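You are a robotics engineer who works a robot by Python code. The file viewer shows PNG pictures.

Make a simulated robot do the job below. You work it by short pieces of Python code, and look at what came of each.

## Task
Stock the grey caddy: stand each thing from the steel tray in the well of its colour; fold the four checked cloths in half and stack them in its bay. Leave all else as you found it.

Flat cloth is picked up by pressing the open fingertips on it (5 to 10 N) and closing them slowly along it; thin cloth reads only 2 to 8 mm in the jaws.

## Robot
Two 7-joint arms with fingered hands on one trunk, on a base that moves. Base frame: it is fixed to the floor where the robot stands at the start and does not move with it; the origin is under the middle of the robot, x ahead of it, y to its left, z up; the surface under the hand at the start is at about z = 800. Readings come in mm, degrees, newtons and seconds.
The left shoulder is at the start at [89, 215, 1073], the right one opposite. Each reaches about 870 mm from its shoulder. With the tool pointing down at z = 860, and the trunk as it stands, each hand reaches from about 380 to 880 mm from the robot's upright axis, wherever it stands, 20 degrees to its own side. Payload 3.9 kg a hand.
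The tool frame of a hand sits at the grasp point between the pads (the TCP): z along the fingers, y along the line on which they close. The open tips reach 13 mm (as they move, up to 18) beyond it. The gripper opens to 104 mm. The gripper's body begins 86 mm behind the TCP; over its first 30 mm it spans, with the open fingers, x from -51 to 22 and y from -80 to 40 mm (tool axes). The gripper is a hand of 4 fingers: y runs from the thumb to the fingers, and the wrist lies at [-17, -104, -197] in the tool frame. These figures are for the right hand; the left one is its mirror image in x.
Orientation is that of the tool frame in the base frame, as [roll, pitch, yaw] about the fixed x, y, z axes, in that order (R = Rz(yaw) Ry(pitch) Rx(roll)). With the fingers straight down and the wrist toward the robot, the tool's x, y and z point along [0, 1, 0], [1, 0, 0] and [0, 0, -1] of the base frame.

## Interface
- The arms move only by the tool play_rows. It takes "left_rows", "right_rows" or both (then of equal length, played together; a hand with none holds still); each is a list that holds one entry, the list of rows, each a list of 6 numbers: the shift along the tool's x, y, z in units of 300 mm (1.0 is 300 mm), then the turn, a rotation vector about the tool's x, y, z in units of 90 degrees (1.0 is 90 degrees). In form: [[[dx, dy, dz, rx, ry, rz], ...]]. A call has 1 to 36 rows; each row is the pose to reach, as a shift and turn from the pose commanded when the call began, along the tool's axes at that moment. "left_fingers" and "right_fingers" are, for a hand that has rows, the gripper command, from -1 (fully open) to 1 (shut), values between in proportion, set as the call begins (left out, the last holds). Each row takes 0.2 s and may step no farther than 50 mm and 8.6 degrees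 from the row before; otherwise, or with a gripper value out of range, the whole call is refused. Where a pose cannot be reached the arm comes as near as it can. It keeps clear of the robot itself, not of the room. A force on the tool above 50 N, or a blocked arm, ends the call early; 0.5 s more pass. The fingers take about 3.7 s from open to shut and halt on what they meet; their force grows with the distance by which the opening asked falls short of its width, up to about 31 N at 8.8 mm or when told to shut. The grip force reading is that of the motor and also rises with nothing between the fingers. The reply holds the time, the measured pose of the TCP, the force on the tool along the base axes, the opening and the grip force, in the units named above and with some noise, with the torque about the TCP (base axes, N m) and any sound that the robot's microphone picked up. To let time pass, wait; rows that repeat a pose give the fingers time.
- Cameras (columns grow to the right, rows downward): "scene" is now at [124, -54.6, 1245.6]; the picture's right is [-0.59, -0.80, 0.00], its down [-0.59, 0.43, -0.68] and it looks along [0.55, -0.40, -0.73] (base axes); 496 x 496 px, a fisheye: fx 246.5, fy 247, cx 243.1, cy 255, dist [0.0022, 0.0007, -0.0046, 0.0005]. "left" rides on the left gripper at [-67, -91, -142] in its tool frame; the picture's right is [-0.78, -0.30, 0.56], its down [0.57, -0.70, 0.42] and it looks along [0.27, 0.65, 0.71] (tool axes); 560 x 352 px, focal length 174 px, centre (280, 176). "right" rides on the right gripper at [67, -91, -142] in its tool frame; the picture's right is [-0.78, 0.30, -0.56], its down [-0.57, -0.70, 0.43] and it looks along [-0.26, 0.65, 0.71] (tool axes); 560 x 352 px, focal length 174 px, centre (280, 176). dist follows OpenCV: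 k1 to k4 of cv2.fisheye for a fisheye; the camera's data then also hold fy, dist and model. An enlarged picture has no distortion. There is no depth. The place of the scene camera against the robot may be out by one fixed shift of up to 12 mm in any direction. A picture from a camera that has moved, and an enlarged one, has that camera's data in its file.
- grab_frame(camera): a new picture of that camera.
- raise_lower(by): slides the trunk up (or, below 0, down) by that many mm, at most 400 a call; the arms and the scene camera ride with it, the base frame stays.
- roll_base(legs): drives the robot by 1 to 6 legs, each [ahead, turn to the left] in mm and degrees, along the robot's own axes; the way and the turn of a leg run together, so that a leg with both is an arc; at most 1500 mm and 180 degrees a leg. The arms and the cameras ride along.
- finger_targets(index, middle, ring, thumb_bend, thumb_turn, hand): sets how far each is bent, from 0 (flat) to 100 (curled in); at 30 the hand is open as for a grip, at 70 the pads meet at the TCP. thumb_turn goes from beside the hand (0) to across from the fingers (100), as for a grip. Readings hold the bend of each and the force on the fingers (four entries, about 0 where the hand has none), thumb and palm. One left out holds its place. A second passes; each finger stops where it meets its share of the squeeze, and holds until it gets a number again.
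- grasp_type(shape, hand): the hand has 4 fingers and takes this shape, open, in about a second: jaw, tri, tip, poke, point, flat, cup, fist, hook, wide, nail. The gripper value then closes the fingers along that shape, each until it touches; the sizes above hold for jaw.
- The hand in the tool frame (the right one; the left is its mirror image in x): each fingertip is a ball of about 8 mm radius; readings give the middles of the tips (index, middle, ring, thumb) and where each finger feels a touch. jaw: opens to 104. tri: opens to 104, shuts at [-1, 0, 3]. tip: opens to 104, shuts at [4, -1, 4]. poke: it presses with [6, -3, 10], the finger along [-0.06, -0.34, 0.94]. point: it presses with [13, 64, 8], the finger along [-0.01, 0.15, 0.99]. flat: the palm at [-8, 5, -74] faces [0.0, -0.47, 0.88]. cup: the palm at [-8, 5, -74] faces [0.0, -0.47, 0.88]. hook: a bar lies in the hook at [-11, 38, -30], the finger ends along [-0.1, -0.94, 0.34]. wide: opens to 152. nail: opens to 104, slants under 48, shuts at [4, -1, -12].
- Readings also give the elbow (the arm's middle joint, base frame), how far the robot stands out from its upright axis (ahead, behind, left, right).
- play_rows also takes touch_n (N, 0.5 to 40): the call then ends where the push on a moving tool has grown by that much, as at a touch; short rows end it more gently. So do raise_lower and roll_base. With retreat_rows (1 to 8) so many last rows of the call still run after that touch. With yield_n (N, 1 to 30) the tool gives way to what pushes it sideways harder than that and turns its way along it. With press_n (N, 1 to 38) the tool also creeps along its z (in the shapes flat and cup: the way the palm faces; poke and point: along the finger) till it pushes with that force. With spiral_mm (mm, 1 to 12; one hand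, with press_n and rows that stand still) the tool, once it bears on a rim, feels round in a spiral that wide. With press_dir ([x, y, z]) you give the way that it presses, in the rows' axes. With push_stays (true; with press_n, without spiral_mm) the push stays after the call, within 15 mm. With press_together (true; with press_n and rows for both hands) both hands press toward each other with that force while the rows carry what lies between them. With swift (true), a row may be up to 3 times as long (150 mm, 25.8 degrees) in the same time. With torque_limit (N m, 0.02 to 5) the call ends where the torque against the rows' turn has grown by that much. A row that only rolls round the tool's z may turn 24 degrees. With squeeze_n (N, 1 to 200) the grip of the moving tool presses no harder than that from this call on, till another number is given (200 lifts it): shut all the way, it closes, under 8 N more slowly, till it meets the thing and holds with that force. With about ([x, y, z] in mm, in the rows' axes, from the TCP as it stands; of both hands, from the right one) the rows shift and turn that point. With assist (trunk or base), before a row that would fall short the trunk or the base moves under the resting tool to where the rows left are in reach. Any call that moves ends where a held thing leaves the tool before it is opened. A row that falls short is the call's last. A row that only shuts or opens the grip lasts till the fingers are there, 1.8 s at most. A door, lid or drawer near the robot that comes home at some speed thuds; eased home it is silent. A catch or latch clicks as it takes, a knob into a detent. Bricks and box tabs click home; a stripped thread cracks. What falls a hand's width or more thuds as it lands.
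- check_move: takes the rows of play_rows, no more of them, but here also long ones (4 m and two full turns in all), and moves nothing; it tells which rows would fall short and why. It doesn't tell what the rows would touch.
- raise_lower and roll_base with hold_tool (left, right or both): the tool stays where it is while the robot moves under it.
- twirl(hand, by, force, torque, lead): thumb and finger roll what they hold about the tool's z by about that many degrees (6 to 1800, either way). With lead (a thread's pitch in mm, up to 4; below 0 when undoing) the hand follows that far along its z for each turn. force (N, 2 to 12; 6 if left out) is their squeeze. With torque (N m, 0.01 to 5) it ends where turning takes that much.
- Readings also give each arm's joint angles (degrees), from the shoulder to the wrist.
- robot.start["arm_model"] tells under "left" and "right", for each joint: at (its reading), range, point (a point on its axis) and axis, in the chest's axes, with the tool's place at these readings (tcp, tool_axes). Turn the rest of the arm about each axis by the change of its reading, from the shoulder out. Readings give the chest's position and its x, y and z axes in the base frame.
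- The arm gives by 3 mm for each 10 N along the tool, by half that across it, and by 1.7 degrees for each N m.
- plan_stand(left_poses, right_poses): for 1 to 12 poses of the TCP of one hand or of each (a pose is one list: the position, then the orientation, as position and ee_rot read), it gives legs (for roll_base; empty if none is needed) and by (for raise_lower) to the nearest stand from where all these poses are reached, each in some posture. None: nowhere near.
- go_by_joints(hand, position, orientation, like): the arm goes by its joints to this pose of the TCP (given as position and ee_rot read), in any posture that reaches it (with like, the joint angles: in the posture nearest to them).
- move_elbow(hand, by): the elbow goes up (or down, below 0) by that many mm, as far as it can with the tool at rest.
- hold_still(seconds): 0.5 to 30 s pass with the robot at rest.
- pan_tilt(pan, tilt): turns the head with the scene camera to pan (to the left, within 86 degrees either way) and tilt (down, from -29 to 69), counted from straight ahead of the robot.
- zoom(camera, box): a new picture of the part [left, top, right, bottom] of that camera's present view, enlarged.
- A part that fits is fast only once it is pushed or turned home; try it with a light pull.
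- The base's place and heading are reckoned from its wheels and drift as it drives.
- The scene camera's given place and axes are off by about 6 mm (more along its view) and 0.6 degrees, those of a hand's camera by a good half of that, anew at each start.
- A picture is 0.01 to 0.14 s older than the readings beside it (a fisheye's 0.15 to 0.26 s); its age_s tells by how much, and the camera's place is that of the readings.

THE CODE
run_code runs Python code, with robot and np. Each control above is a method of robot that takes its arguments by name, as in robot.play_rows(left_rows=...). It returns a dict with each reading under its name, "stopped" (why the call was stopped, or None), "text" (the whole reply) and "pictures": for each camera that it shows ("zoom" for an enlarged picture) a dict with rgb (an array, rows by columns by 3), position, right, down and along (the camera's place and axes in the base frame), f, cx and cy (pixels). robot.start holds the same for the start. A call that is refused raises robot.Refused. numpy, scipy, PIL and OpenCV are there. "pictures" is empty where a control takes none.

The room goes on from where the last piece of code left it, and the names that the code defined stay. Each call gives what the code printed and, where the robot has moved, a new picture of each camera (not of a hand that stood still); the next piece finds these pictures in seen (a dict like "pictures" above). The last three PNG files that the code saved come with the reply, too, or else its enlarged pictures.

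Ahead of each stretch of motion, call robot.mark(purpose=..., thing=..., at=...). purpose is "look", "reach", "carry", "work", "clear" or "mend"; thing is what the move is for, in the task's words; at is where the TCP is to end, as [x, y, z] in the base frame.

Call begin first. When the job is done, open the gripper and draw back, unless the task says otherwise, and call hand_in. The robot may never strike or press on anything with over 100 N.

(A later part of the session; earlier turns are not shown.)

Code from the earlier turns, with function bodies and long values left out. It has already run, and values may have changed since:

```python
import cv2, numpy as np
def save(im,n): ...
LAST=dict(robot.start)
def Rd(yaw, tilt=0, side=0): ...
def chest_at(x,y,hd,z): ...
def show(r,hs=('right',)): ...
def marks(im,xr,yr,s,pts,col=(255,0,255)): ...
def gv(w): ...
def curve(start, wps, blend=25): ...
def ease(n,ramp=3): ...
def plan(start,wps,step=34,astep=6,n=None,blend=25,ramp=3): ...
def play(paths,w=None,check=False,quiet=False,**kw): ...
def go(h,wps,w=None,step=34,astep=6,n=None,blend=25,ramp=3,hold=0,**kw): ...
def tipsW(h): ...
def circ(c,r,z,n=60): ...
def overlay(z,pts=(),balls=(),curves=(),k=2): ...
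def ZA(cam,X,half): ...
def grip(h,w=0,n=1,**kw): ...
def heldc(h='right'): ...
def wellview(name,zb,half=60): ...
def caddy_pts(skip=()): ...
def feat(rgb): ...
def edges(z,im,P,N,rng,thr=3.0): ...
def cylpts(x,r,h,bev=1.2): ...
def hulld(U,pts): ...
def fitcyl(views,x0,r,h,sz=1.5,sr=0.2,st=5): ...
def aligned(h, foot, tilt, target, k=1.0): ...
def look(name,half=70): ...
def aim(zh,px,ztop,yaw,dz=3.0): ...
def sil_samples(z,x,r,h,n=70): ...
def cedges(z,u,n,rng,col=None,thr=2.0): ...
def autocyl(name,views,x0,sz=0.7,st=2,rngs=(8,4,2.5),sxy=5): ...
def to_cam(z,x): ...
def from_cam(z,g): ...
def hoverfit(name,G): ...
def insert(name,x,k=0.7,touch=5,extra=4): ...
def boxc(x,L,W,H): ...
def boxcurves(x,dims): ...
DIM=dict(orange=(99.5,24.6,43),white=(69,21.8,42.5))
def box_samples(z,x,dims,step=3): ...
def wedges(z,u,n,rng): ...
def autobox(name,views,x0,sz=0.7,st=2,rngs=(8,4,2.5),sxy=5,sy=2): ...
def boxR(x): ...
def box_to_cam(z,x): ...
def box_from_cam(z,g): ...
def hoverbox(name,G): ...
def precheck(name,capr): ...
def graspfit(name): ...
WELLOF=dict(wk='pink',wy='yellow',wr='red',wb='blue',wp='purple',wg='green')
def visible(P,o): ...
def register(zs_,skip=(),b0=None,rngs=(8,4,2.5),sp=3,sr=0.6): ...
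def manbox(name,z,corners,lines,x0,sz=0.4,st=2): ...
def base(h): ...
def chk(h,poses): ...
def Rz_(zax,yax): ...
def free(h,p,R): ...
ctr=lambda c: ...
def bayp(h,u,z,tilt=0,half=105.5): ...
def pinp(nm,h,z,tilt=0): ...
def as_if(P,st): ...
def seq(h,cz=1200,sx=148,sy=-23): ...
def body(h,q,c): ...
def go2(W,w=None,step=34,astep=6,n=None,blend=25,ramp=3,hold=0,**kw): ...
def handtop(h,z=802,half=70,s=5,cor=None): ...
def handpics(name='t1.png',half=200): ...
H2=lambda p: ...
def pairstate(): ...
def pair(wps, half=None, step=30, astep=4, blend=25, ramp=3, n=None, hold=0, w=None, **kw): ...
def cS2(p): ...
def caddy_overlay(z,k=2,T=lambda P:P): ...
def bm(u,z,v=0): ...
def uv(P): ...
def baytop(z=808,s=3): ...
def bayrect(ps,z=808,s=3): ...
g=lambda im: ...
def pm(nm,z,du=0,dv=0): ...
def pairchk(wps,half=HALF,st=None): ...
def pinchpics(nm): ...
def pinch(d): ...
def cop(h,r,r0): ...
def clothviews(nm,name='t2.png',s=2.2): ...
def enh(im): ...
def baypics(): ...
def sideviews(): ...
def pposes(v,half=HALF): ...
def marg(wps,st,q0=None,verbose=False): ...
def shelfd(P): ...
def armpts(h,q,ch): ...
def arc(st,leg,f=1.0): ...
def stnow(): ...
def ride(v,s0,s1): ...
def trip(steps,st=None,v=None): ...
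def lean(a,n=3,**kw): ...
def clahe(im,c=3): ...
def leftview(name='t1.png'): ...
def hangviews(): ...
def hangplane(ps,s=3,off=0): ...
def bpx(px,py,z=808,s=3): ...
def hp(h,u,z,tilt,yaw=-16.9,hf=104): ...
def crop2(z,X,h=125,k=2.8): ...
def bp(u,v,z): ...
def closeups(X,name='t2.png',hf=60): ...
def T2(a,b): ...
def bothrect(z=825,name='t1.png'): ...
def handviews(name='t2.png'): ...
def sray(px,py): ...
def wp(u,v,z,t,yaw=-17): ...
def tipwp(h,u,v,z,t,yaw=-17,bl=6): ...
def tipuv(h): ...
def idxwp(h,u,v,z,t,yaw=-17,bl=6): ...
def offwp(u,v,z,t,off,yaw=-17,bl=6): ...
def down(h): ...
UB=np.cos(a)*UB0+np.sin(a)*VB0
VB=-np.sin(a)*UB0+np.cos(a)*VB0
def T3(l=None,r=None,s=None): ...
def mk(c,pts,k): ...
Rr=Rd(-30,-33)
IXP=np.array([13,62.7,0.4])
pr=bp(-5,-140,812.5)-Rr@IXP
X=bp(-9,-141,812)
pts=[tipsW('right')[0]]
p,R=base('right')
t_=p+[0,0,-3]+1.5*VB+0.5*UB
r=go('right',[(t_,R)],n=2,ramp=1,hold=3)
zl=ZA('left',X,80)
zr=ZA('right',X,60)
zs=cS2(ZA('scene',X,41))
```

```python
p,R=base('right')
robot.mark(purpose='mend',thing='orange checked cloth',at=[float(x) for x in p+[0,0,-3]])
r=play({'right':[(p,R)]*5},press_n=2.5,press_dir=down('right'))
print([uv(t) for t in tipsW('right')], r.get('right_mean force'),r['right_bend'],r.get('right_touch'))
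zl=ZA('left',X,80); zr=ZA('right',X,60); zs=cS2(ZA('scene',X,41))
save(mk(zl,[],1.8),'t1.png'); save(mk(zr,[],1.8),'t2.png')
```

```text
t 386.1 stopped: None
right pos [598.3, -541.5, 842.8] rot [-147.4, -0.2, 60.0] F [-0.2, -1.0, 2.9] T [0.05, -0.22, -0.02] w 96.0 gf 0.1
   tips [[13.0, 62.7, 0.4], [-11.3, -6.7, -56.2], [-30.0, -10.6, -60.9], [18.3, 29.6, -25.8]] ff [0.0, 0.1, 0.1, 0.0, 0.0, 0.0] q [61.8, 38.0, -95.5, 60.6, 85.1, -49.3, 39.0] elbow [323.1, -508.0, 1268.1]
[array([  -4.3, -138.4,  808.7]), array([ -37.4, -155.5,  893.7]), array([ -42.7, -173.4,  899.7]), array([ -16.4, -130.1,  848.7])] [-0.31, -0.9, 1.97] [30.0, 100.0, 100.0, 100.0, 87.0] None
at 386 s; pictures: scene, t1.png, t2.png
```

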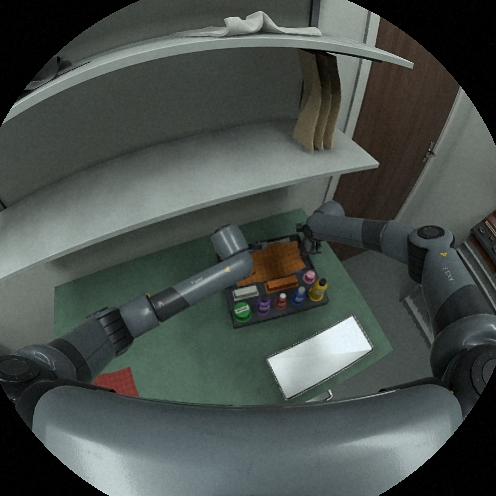

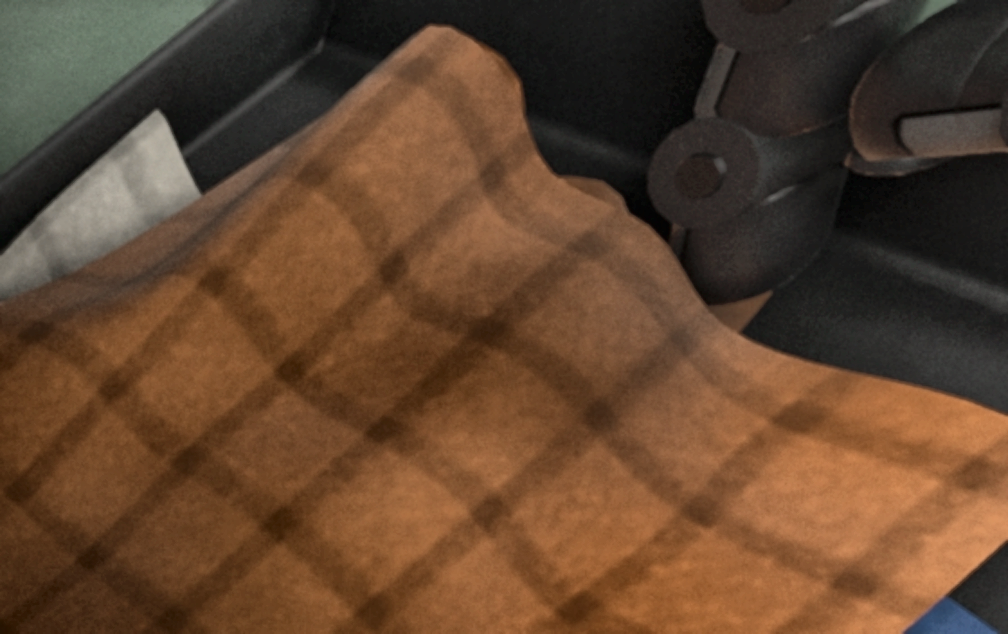

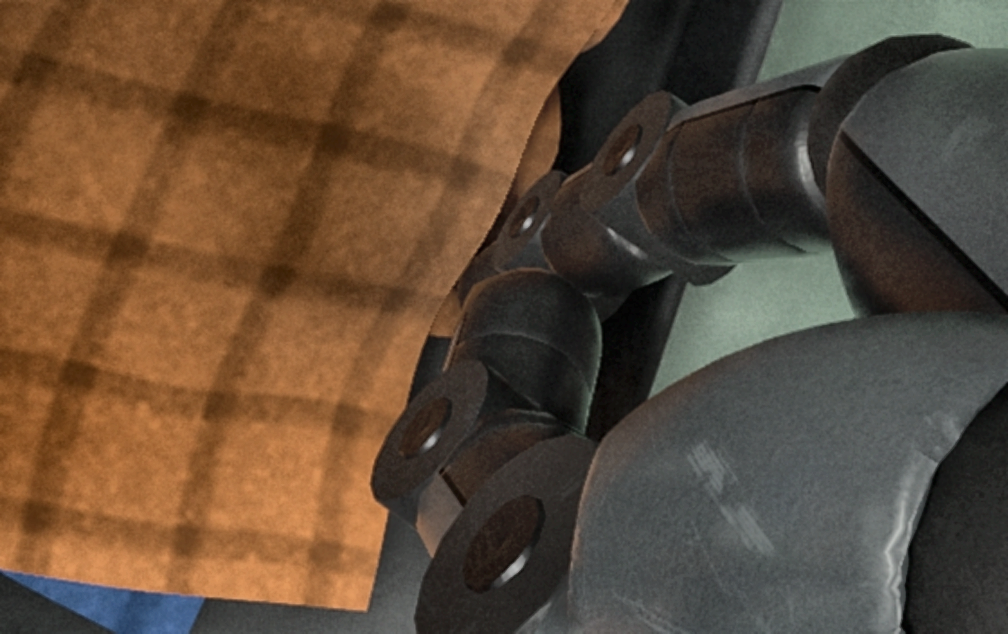

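```python
p,R=base('right')
t_=p-22*UB-1.5*VB
robot.mark(purpose='mend',thing='orange checked cloth',at=[float(x) for x in t_])
r=go('right',[(t_,R)],n=7,ramp=2,press_n=2.5,press_dir=down('right'))
print([uv(t) for t in tipsW('right')], r.get('right_mean force'),r['right_bend'],r.get('right_touch'))
X=bp(-20,-135,812)
zl=ZA('left',X,80); zr=ZA('right',X,60); zs=cS2(ZA('scene',X,41))
save(mk(zl,[],1.8),'t1.png'); save(mk(zr,[],1.8),'t2.png'); save(baytop(),'t3.png')
```

```text
t 388.0 stopped: None
right pos [576.4, -537.0, 842.8] rot [-147.3, -0.2, 59.9] F [0.3, -1.0, 1.7] T [0.07, -0.22, -0.01] w 96.0 gf 0.1
   tips [[12.6, 62.5, 0.4], [-11.3, -6.7, -56.2], [-30.0, -10.6, -60.9], [18.3, 29.6, -25.8]] ff [0.0, 0.1, 0.0, 0.1, 0.1, 0.0] q [61.3, 43.1, -96.7, 69.0, 81.7, -48.0, 43.7] elbow [303.8, -524.1, 1275.9]
[array([ -26.9, -140.5,  808.7]), array([ -59.6, -157.2,  893.7]), array([ -65. , -175.2,  899.7]), array([ -38.6, -131.8,  848.6])] None [30.0, 100.0, 100.0, 100.0, 87.0] None
at 388 s; pictures: scene, right, t1.png, t2.png, t3.png
```

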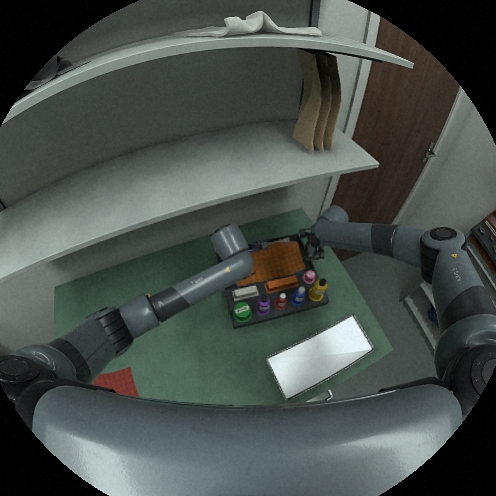

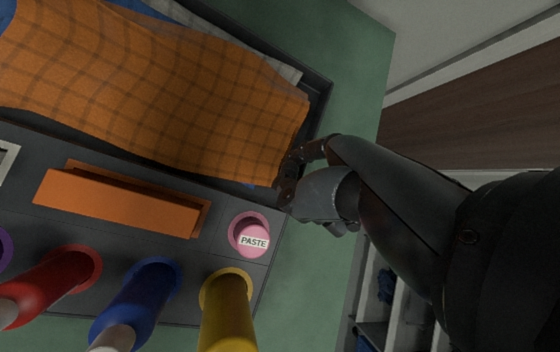

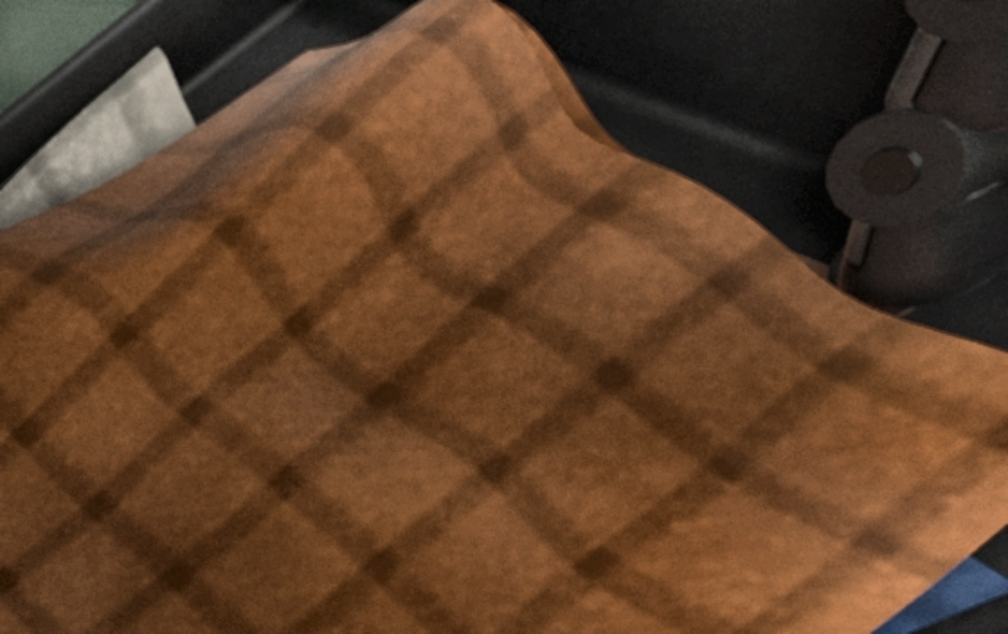

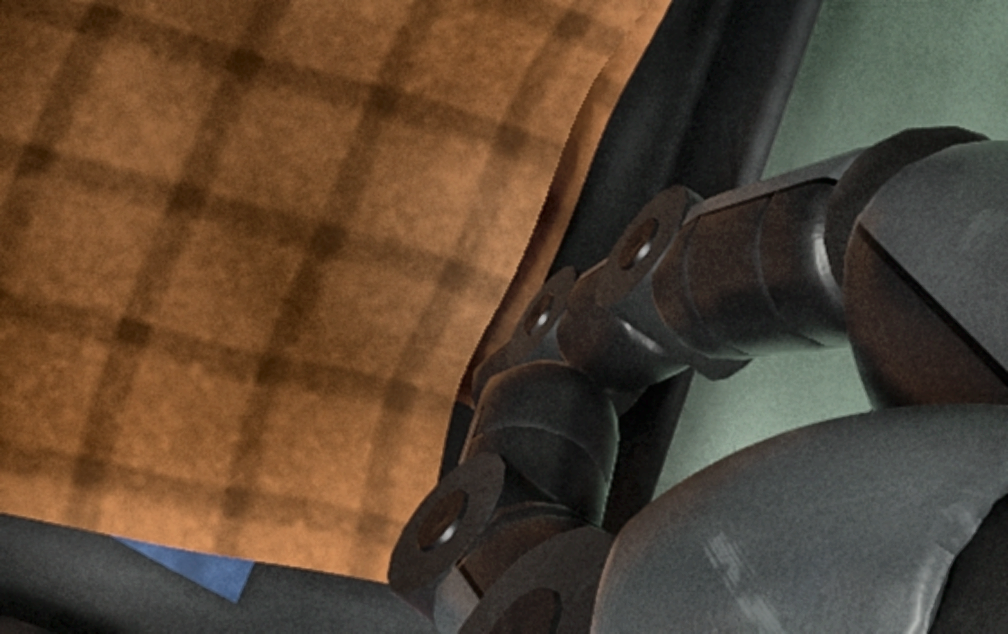

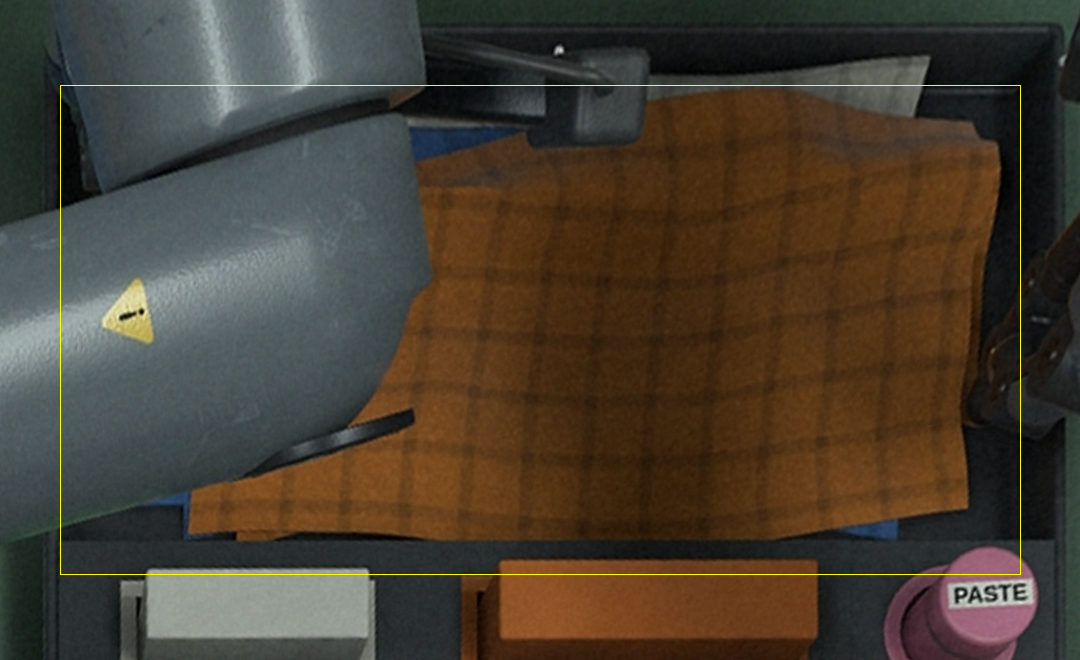

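```python
p,R=base('right')
t_=p-21*UB-0.5*VB
robot.mark(purpose='mend',thing='orange checked cloth',at=[float(x) for x in t_])
r=go('right',[(t_,R)],n=7,ramp=2,press_n=2.5,press_dir=down('right'))
print([uv(t) for t in tipsW('right')], r.get('right_mean force'),r['right_bend'],r.get('right_touch'))
X=bp(-30,-135,812)
zl=ZA('left',X,90); zr=ZA('right',X,80); zs=cS2(ZA('scene',X,41))
save(mk(zl,[],1.8),'t1.png'); save(mk(zr,[],1.8),'t2.png'); save(baytop(),'t3.png')
```

```text
t 389.8 stopped: None
right pos [556.3, -531.8, 842.8] rot [-147.3, -0.2, 60.0] F [0.5, -0.9, 1.9] T [0.12, -0.24, 0.01] w 96.0 gf 0.1
   tips [[12.6, 62.5, 0.4], [-11.3, -6.7, -56.2], [-30.0, -10.6, -60.9], [18.3, 29.6, -25.8]] ff [0.0, 0.1, 0.0, 0.0, 0.0, 0.1] q [60.6, 47.3, -97.5, 75.8, 78.4, -47.0, 47.5] elbow [286.0, -535.9, 1283.0]
[array([ -47.7, -140.9,  808.7]), array([ -80.4, -157.7,  893.7]), array([ -85.6, -175.6,  899.7]), array([ -59.4, -132.2,  848.6])] None [30.0, 100.0, 100.0, 100.0, 87.0] None
at 390 s; pictures: scene, right, t1.png, t2.png, t3.png
```

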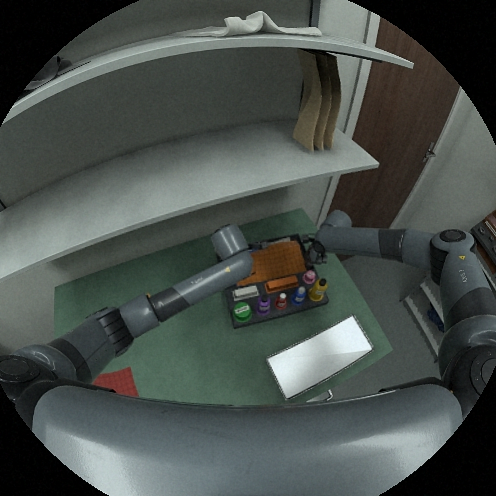

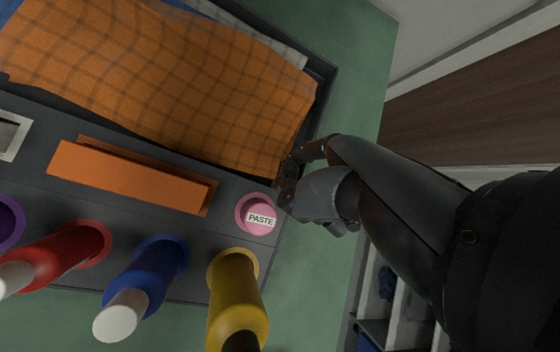

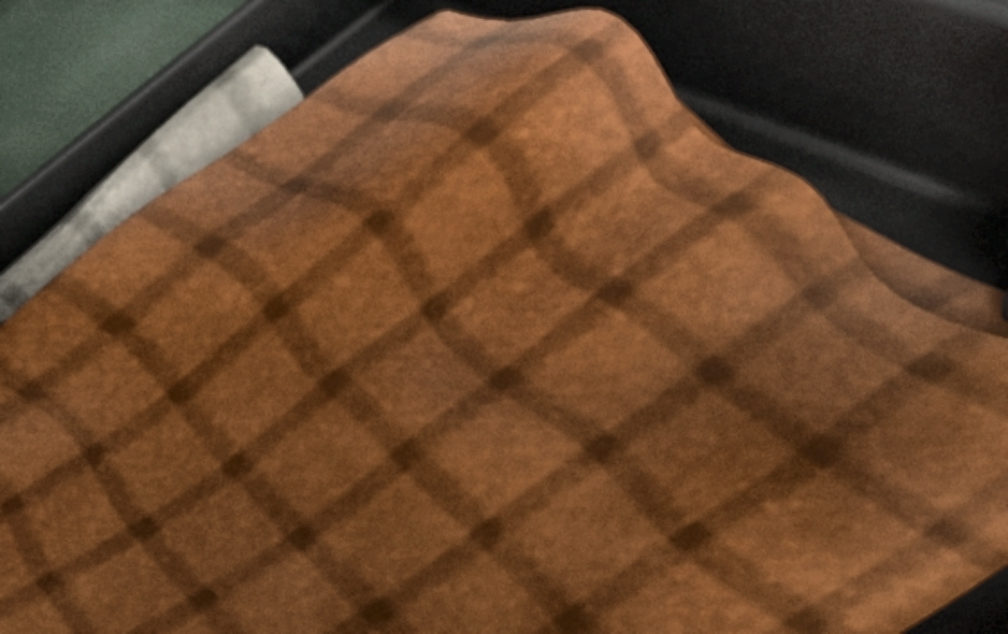

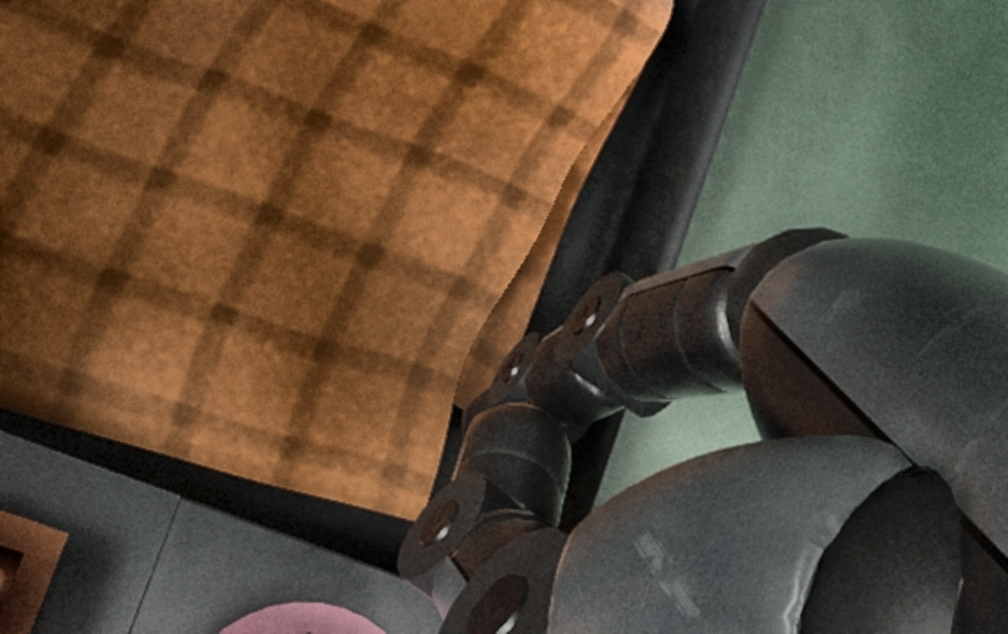

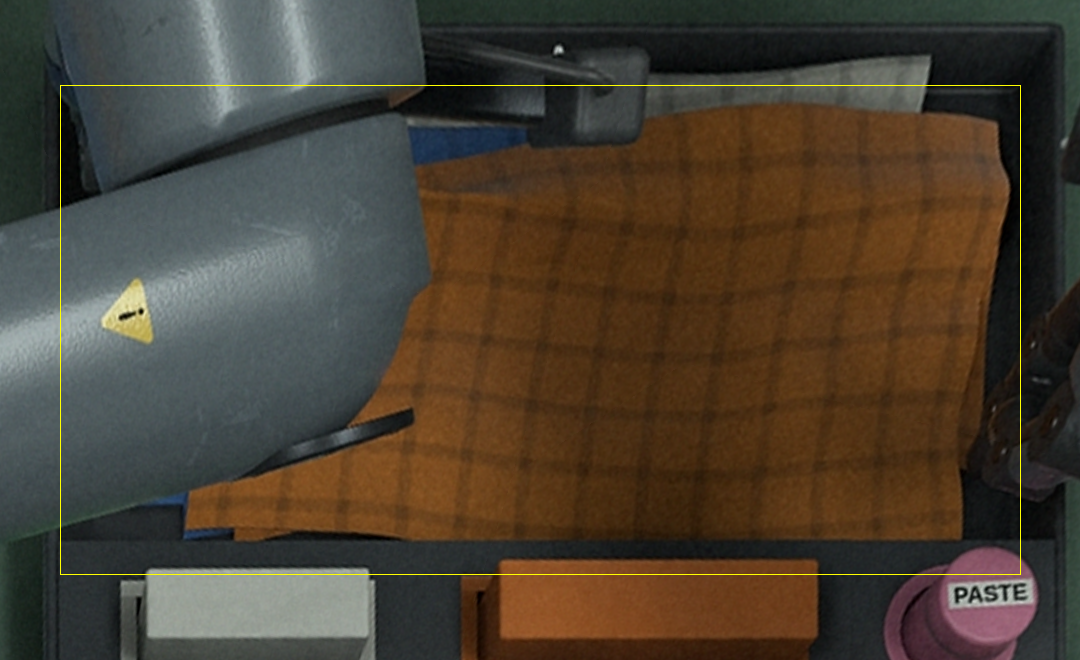

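```python
print(DIM, WELLOF if len(str(WELLOF))<900 else '')
zr=ZA('right',bp(-80,-135,830),70); zl=ZA('left',bp(-80,-135,830),130); zs=cS2(ZA('scene',bp(-70,-135,830),41))
save(mk(zr,[bp(-60,-125,803),bp(-113,-128,860)],1.8),'t1.png'); save(mk(zs,[bp(-113,-128,860)],2),'t2.png')
bothrect(806,'t3.png')
```

```text
{'orange': (99.5, 24.6, 43), 'white': (69, 21.8, 41.3)} {'wk': 'pink', 'wy': 'yellow', 'wr': 'red', 'wb': 'blue', 'wp': 'purple', 'wg': 'green'}
at 390 s; pictures: t1.png, t2.png, t3.png
```

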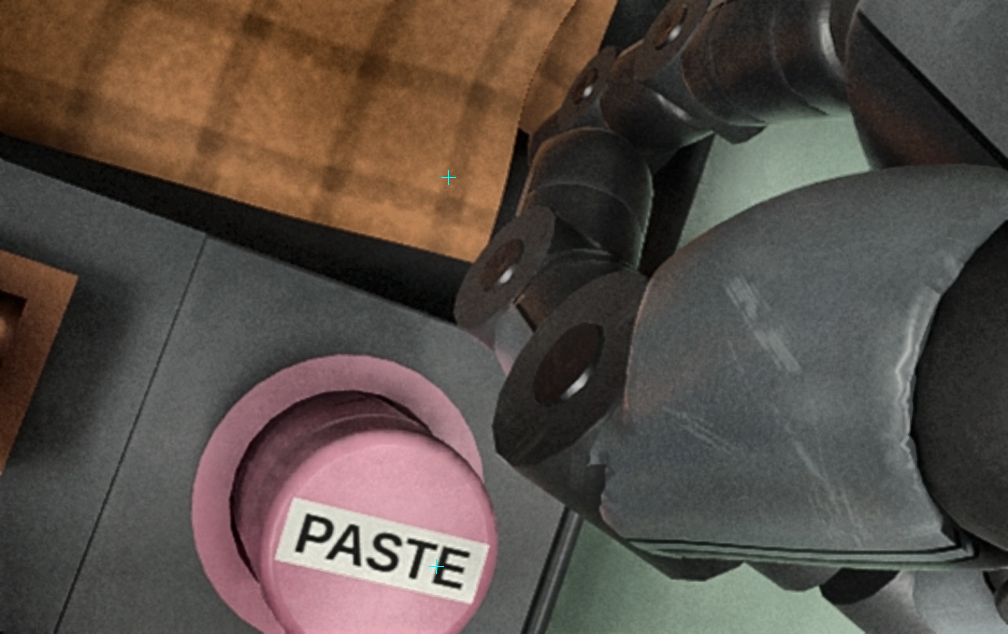

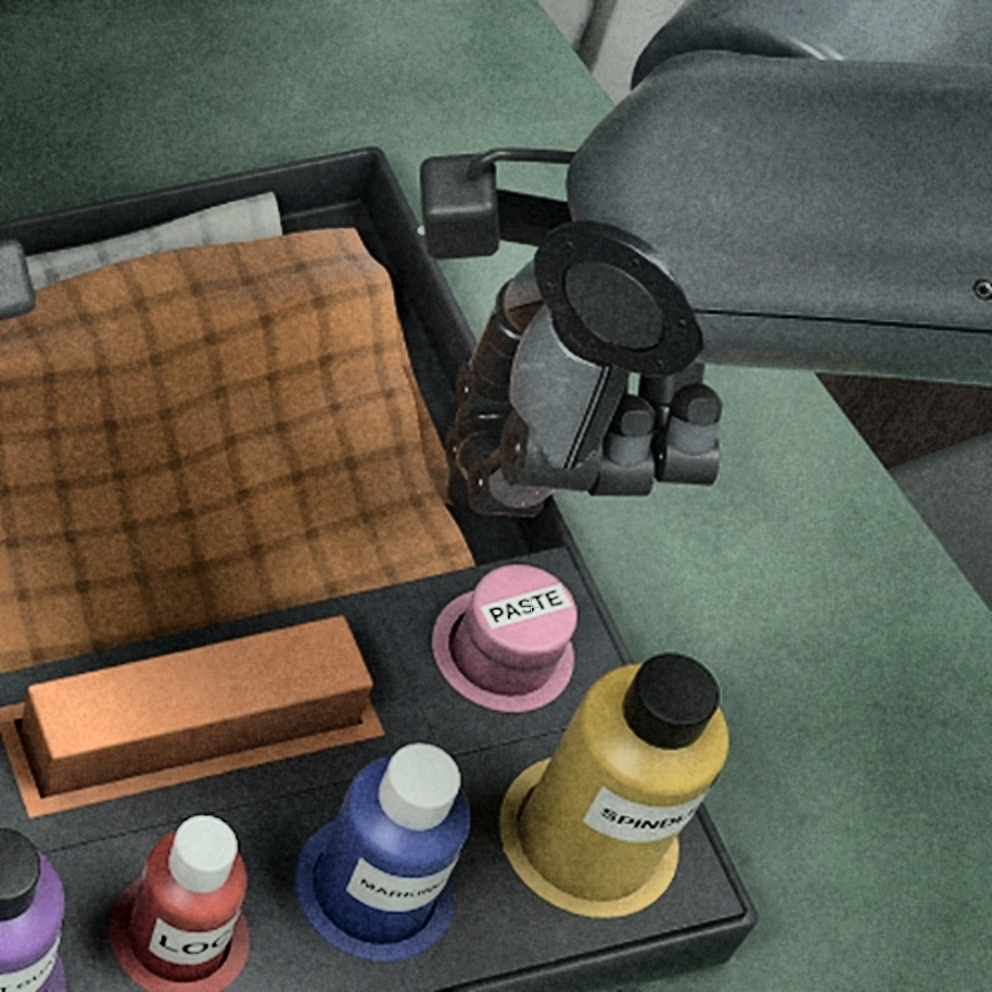

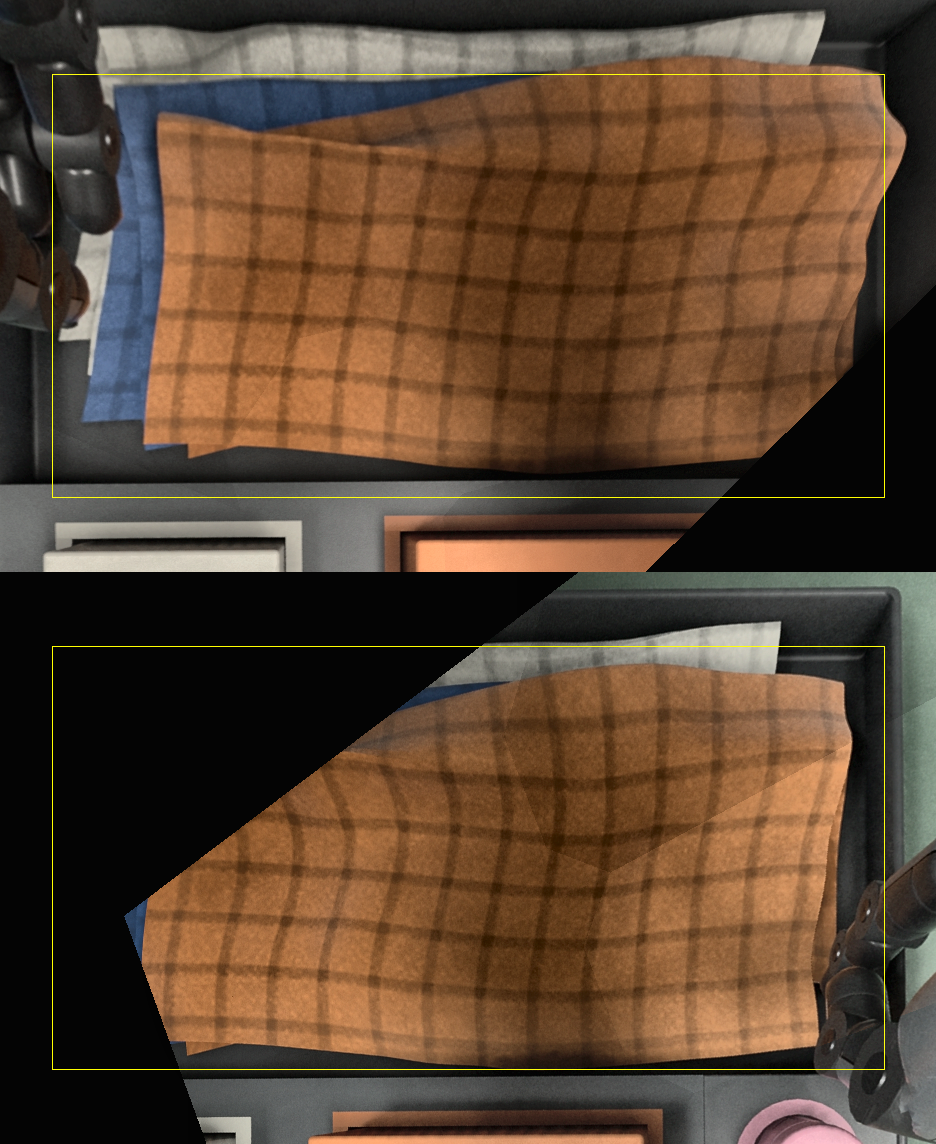

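```python
R2=Rd(-30,-42)
def tw(u,v,z,R,bl=4): return (bp(u,v,z)-R@IXP,R,bl)
p,R=base('right')
Rmid=Rd(-30,-37)
ps=plan((p,R),[tw(-46,-141,826,Rmid,6),tw(-59,-127,826,R2,6),tw(-60,-126.5,812,R2)],step=10,astep=3,ramp=2)
c=play({'right':ps+[tw(-45,-126.5,809,R2)[:2]]},check=True)
if 'every row is in reach' in c['text']:
    robot.mark(purpose='mend',thing='orange checked cloth',at=[float(x) for x in ps[-1][0]])
    r=play({'right':ps+[ps[-1]]},touch_n=3)
    print([uv(t) for t in tipsW('right')], r.get('right_mean force'))
    zr=ZA('right',bp(-70,-130,820),70); zs=cS2(ZA('scene',bp(-70,-135,830),41))
    save(mk(zr,[tipsW('right')[0]-[0,0,9]],1.8),'t1.png'); save(mk(zs,[],2),'t2.png')
```

```text
every row is in reach
right fingertips at the last pose, as now bent (base frame): [[614.0, -533.0, 809.0], [590.0, -547.0, 897.0], [582.0, -564.0, 903.0], [611.0, -526.0, 850.0]]
t 392.2 stopped: None
right pos [553.2, -517.3, 853.6] rot [-137.9, 0.1, 59.9] F [-1.0, -1.1, 0.1] T [0.16, -0.14, -0.05] w 0.0 gf 0.0
   tips [[12.6, 62.5, 0.4], [-11.3, -6.7, -56.2], [-30.0, -10.6, -60.9], [18.3, 29.6, -25.8]] ff [0.0, 0.0, 0.0, 0.1, 0.1, 0.0] q [61.6, 42.1, -94.4, 68.2, 88.7, -57.8, 39.1] elbow [308.8, -522.0, 1277.0]
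[array([ -60.7, -126.6,  811.4]), array([ -79.5, -146.3,  899.8]), array([ -83.9, -164.5,  905.9]), array([ -66. , -119.3,  852.9])] None
at 392 s; pictures: scene, right, t1.png, t2.png
```

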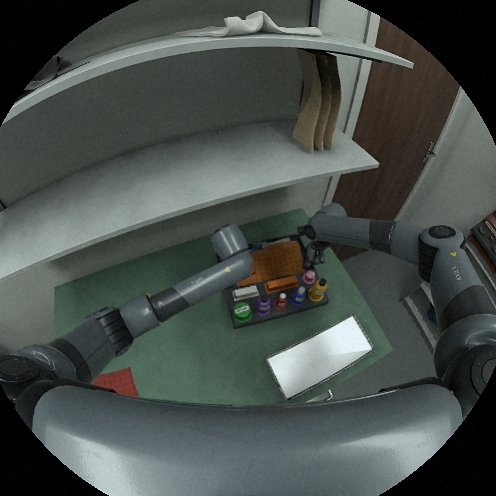

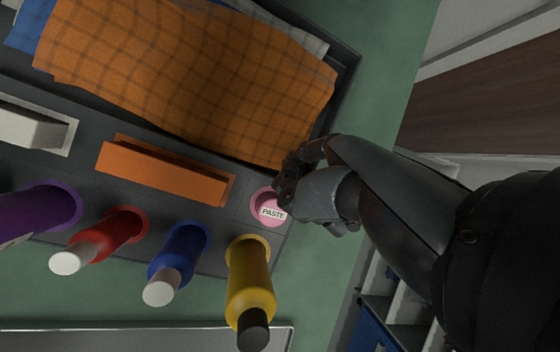

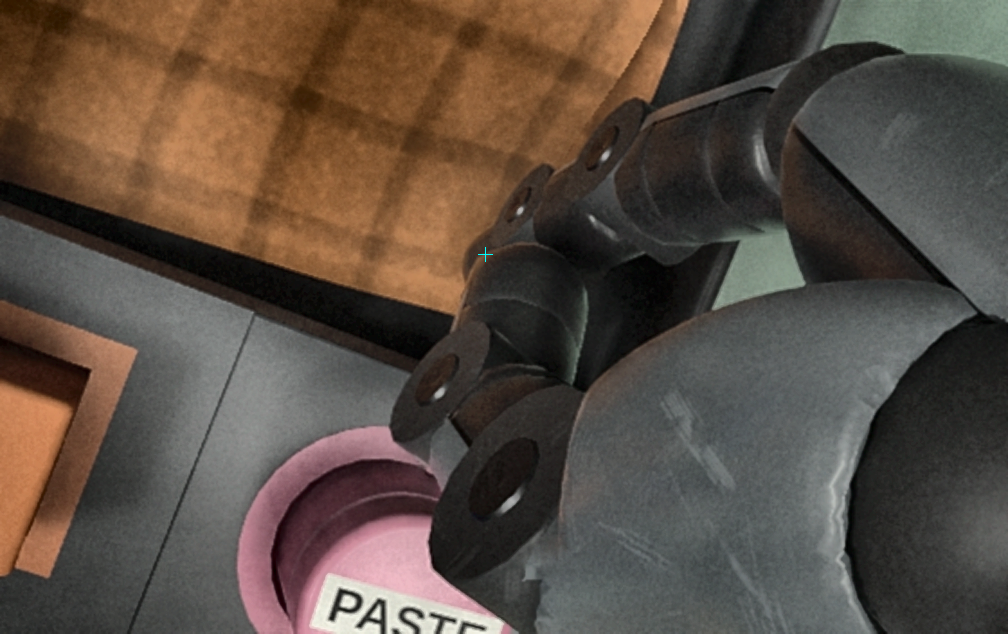

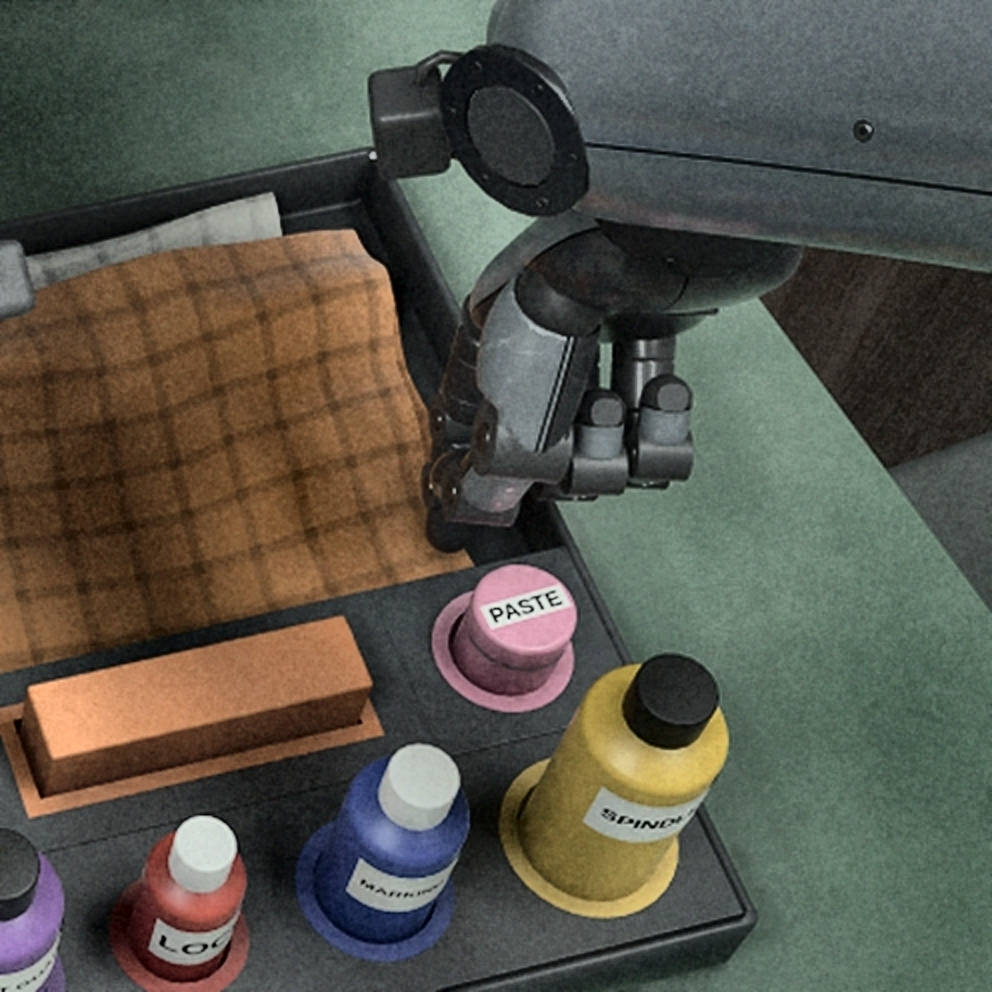

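```python
p,R=base('right')
p0=p+1.5*VB
t_=p0+14*UB
robot.mark(purpose='mend',thing='orange checked cloth',at=[float(x) for x in t_])
ps=[(p0,R)]*4+plan((p0,R),[(t_,R)],n=5,ramp=2)
r=play({'right':ps},press_n=2,press_dir=down('right'))
print([uv(t) for t in tipsW('right')], r.get('right_mean force'))
zr=ZA('right',bp(-50,-130,820),80)
save(mk(zr,[],1.8),'t1.png'); save(baytop(),'t2.png'); bothrect(806,'t3.png')
```

```text
t 394.5 stopped: None
right pos [566.7, -520.0, 851.2] rot [-138.0, 0.2, 60.0] F [-2.2, -0.4, 2.5] T [0.08, -0.11, -0.04] w 96.0 gf 0.1
   tips [[13.1, 61.0, 0.2], [-11.3, -6.7, -56.2], [-30.0, -10.6, -60.9], [18.3, 29.6, -25.8]] ff [0.1, 0.0, 0.0, 0.0, 0.1, 0.0] q [61.6, 38.4, -93.3, 62.1, 89.8, -58.7, 36.4] elbow [320.9, -510.1, 1269.1]
[array([ -47.8, -124.8,  810.2]), array([ -65.8, -145.1,  897.5]), array([ -70.2, -163.2,  903.7]), array([ -52.2, -118.1,  850.5])] None
at 395 s; pictures: scene, right, t1.png, t2.png, t3.png
```

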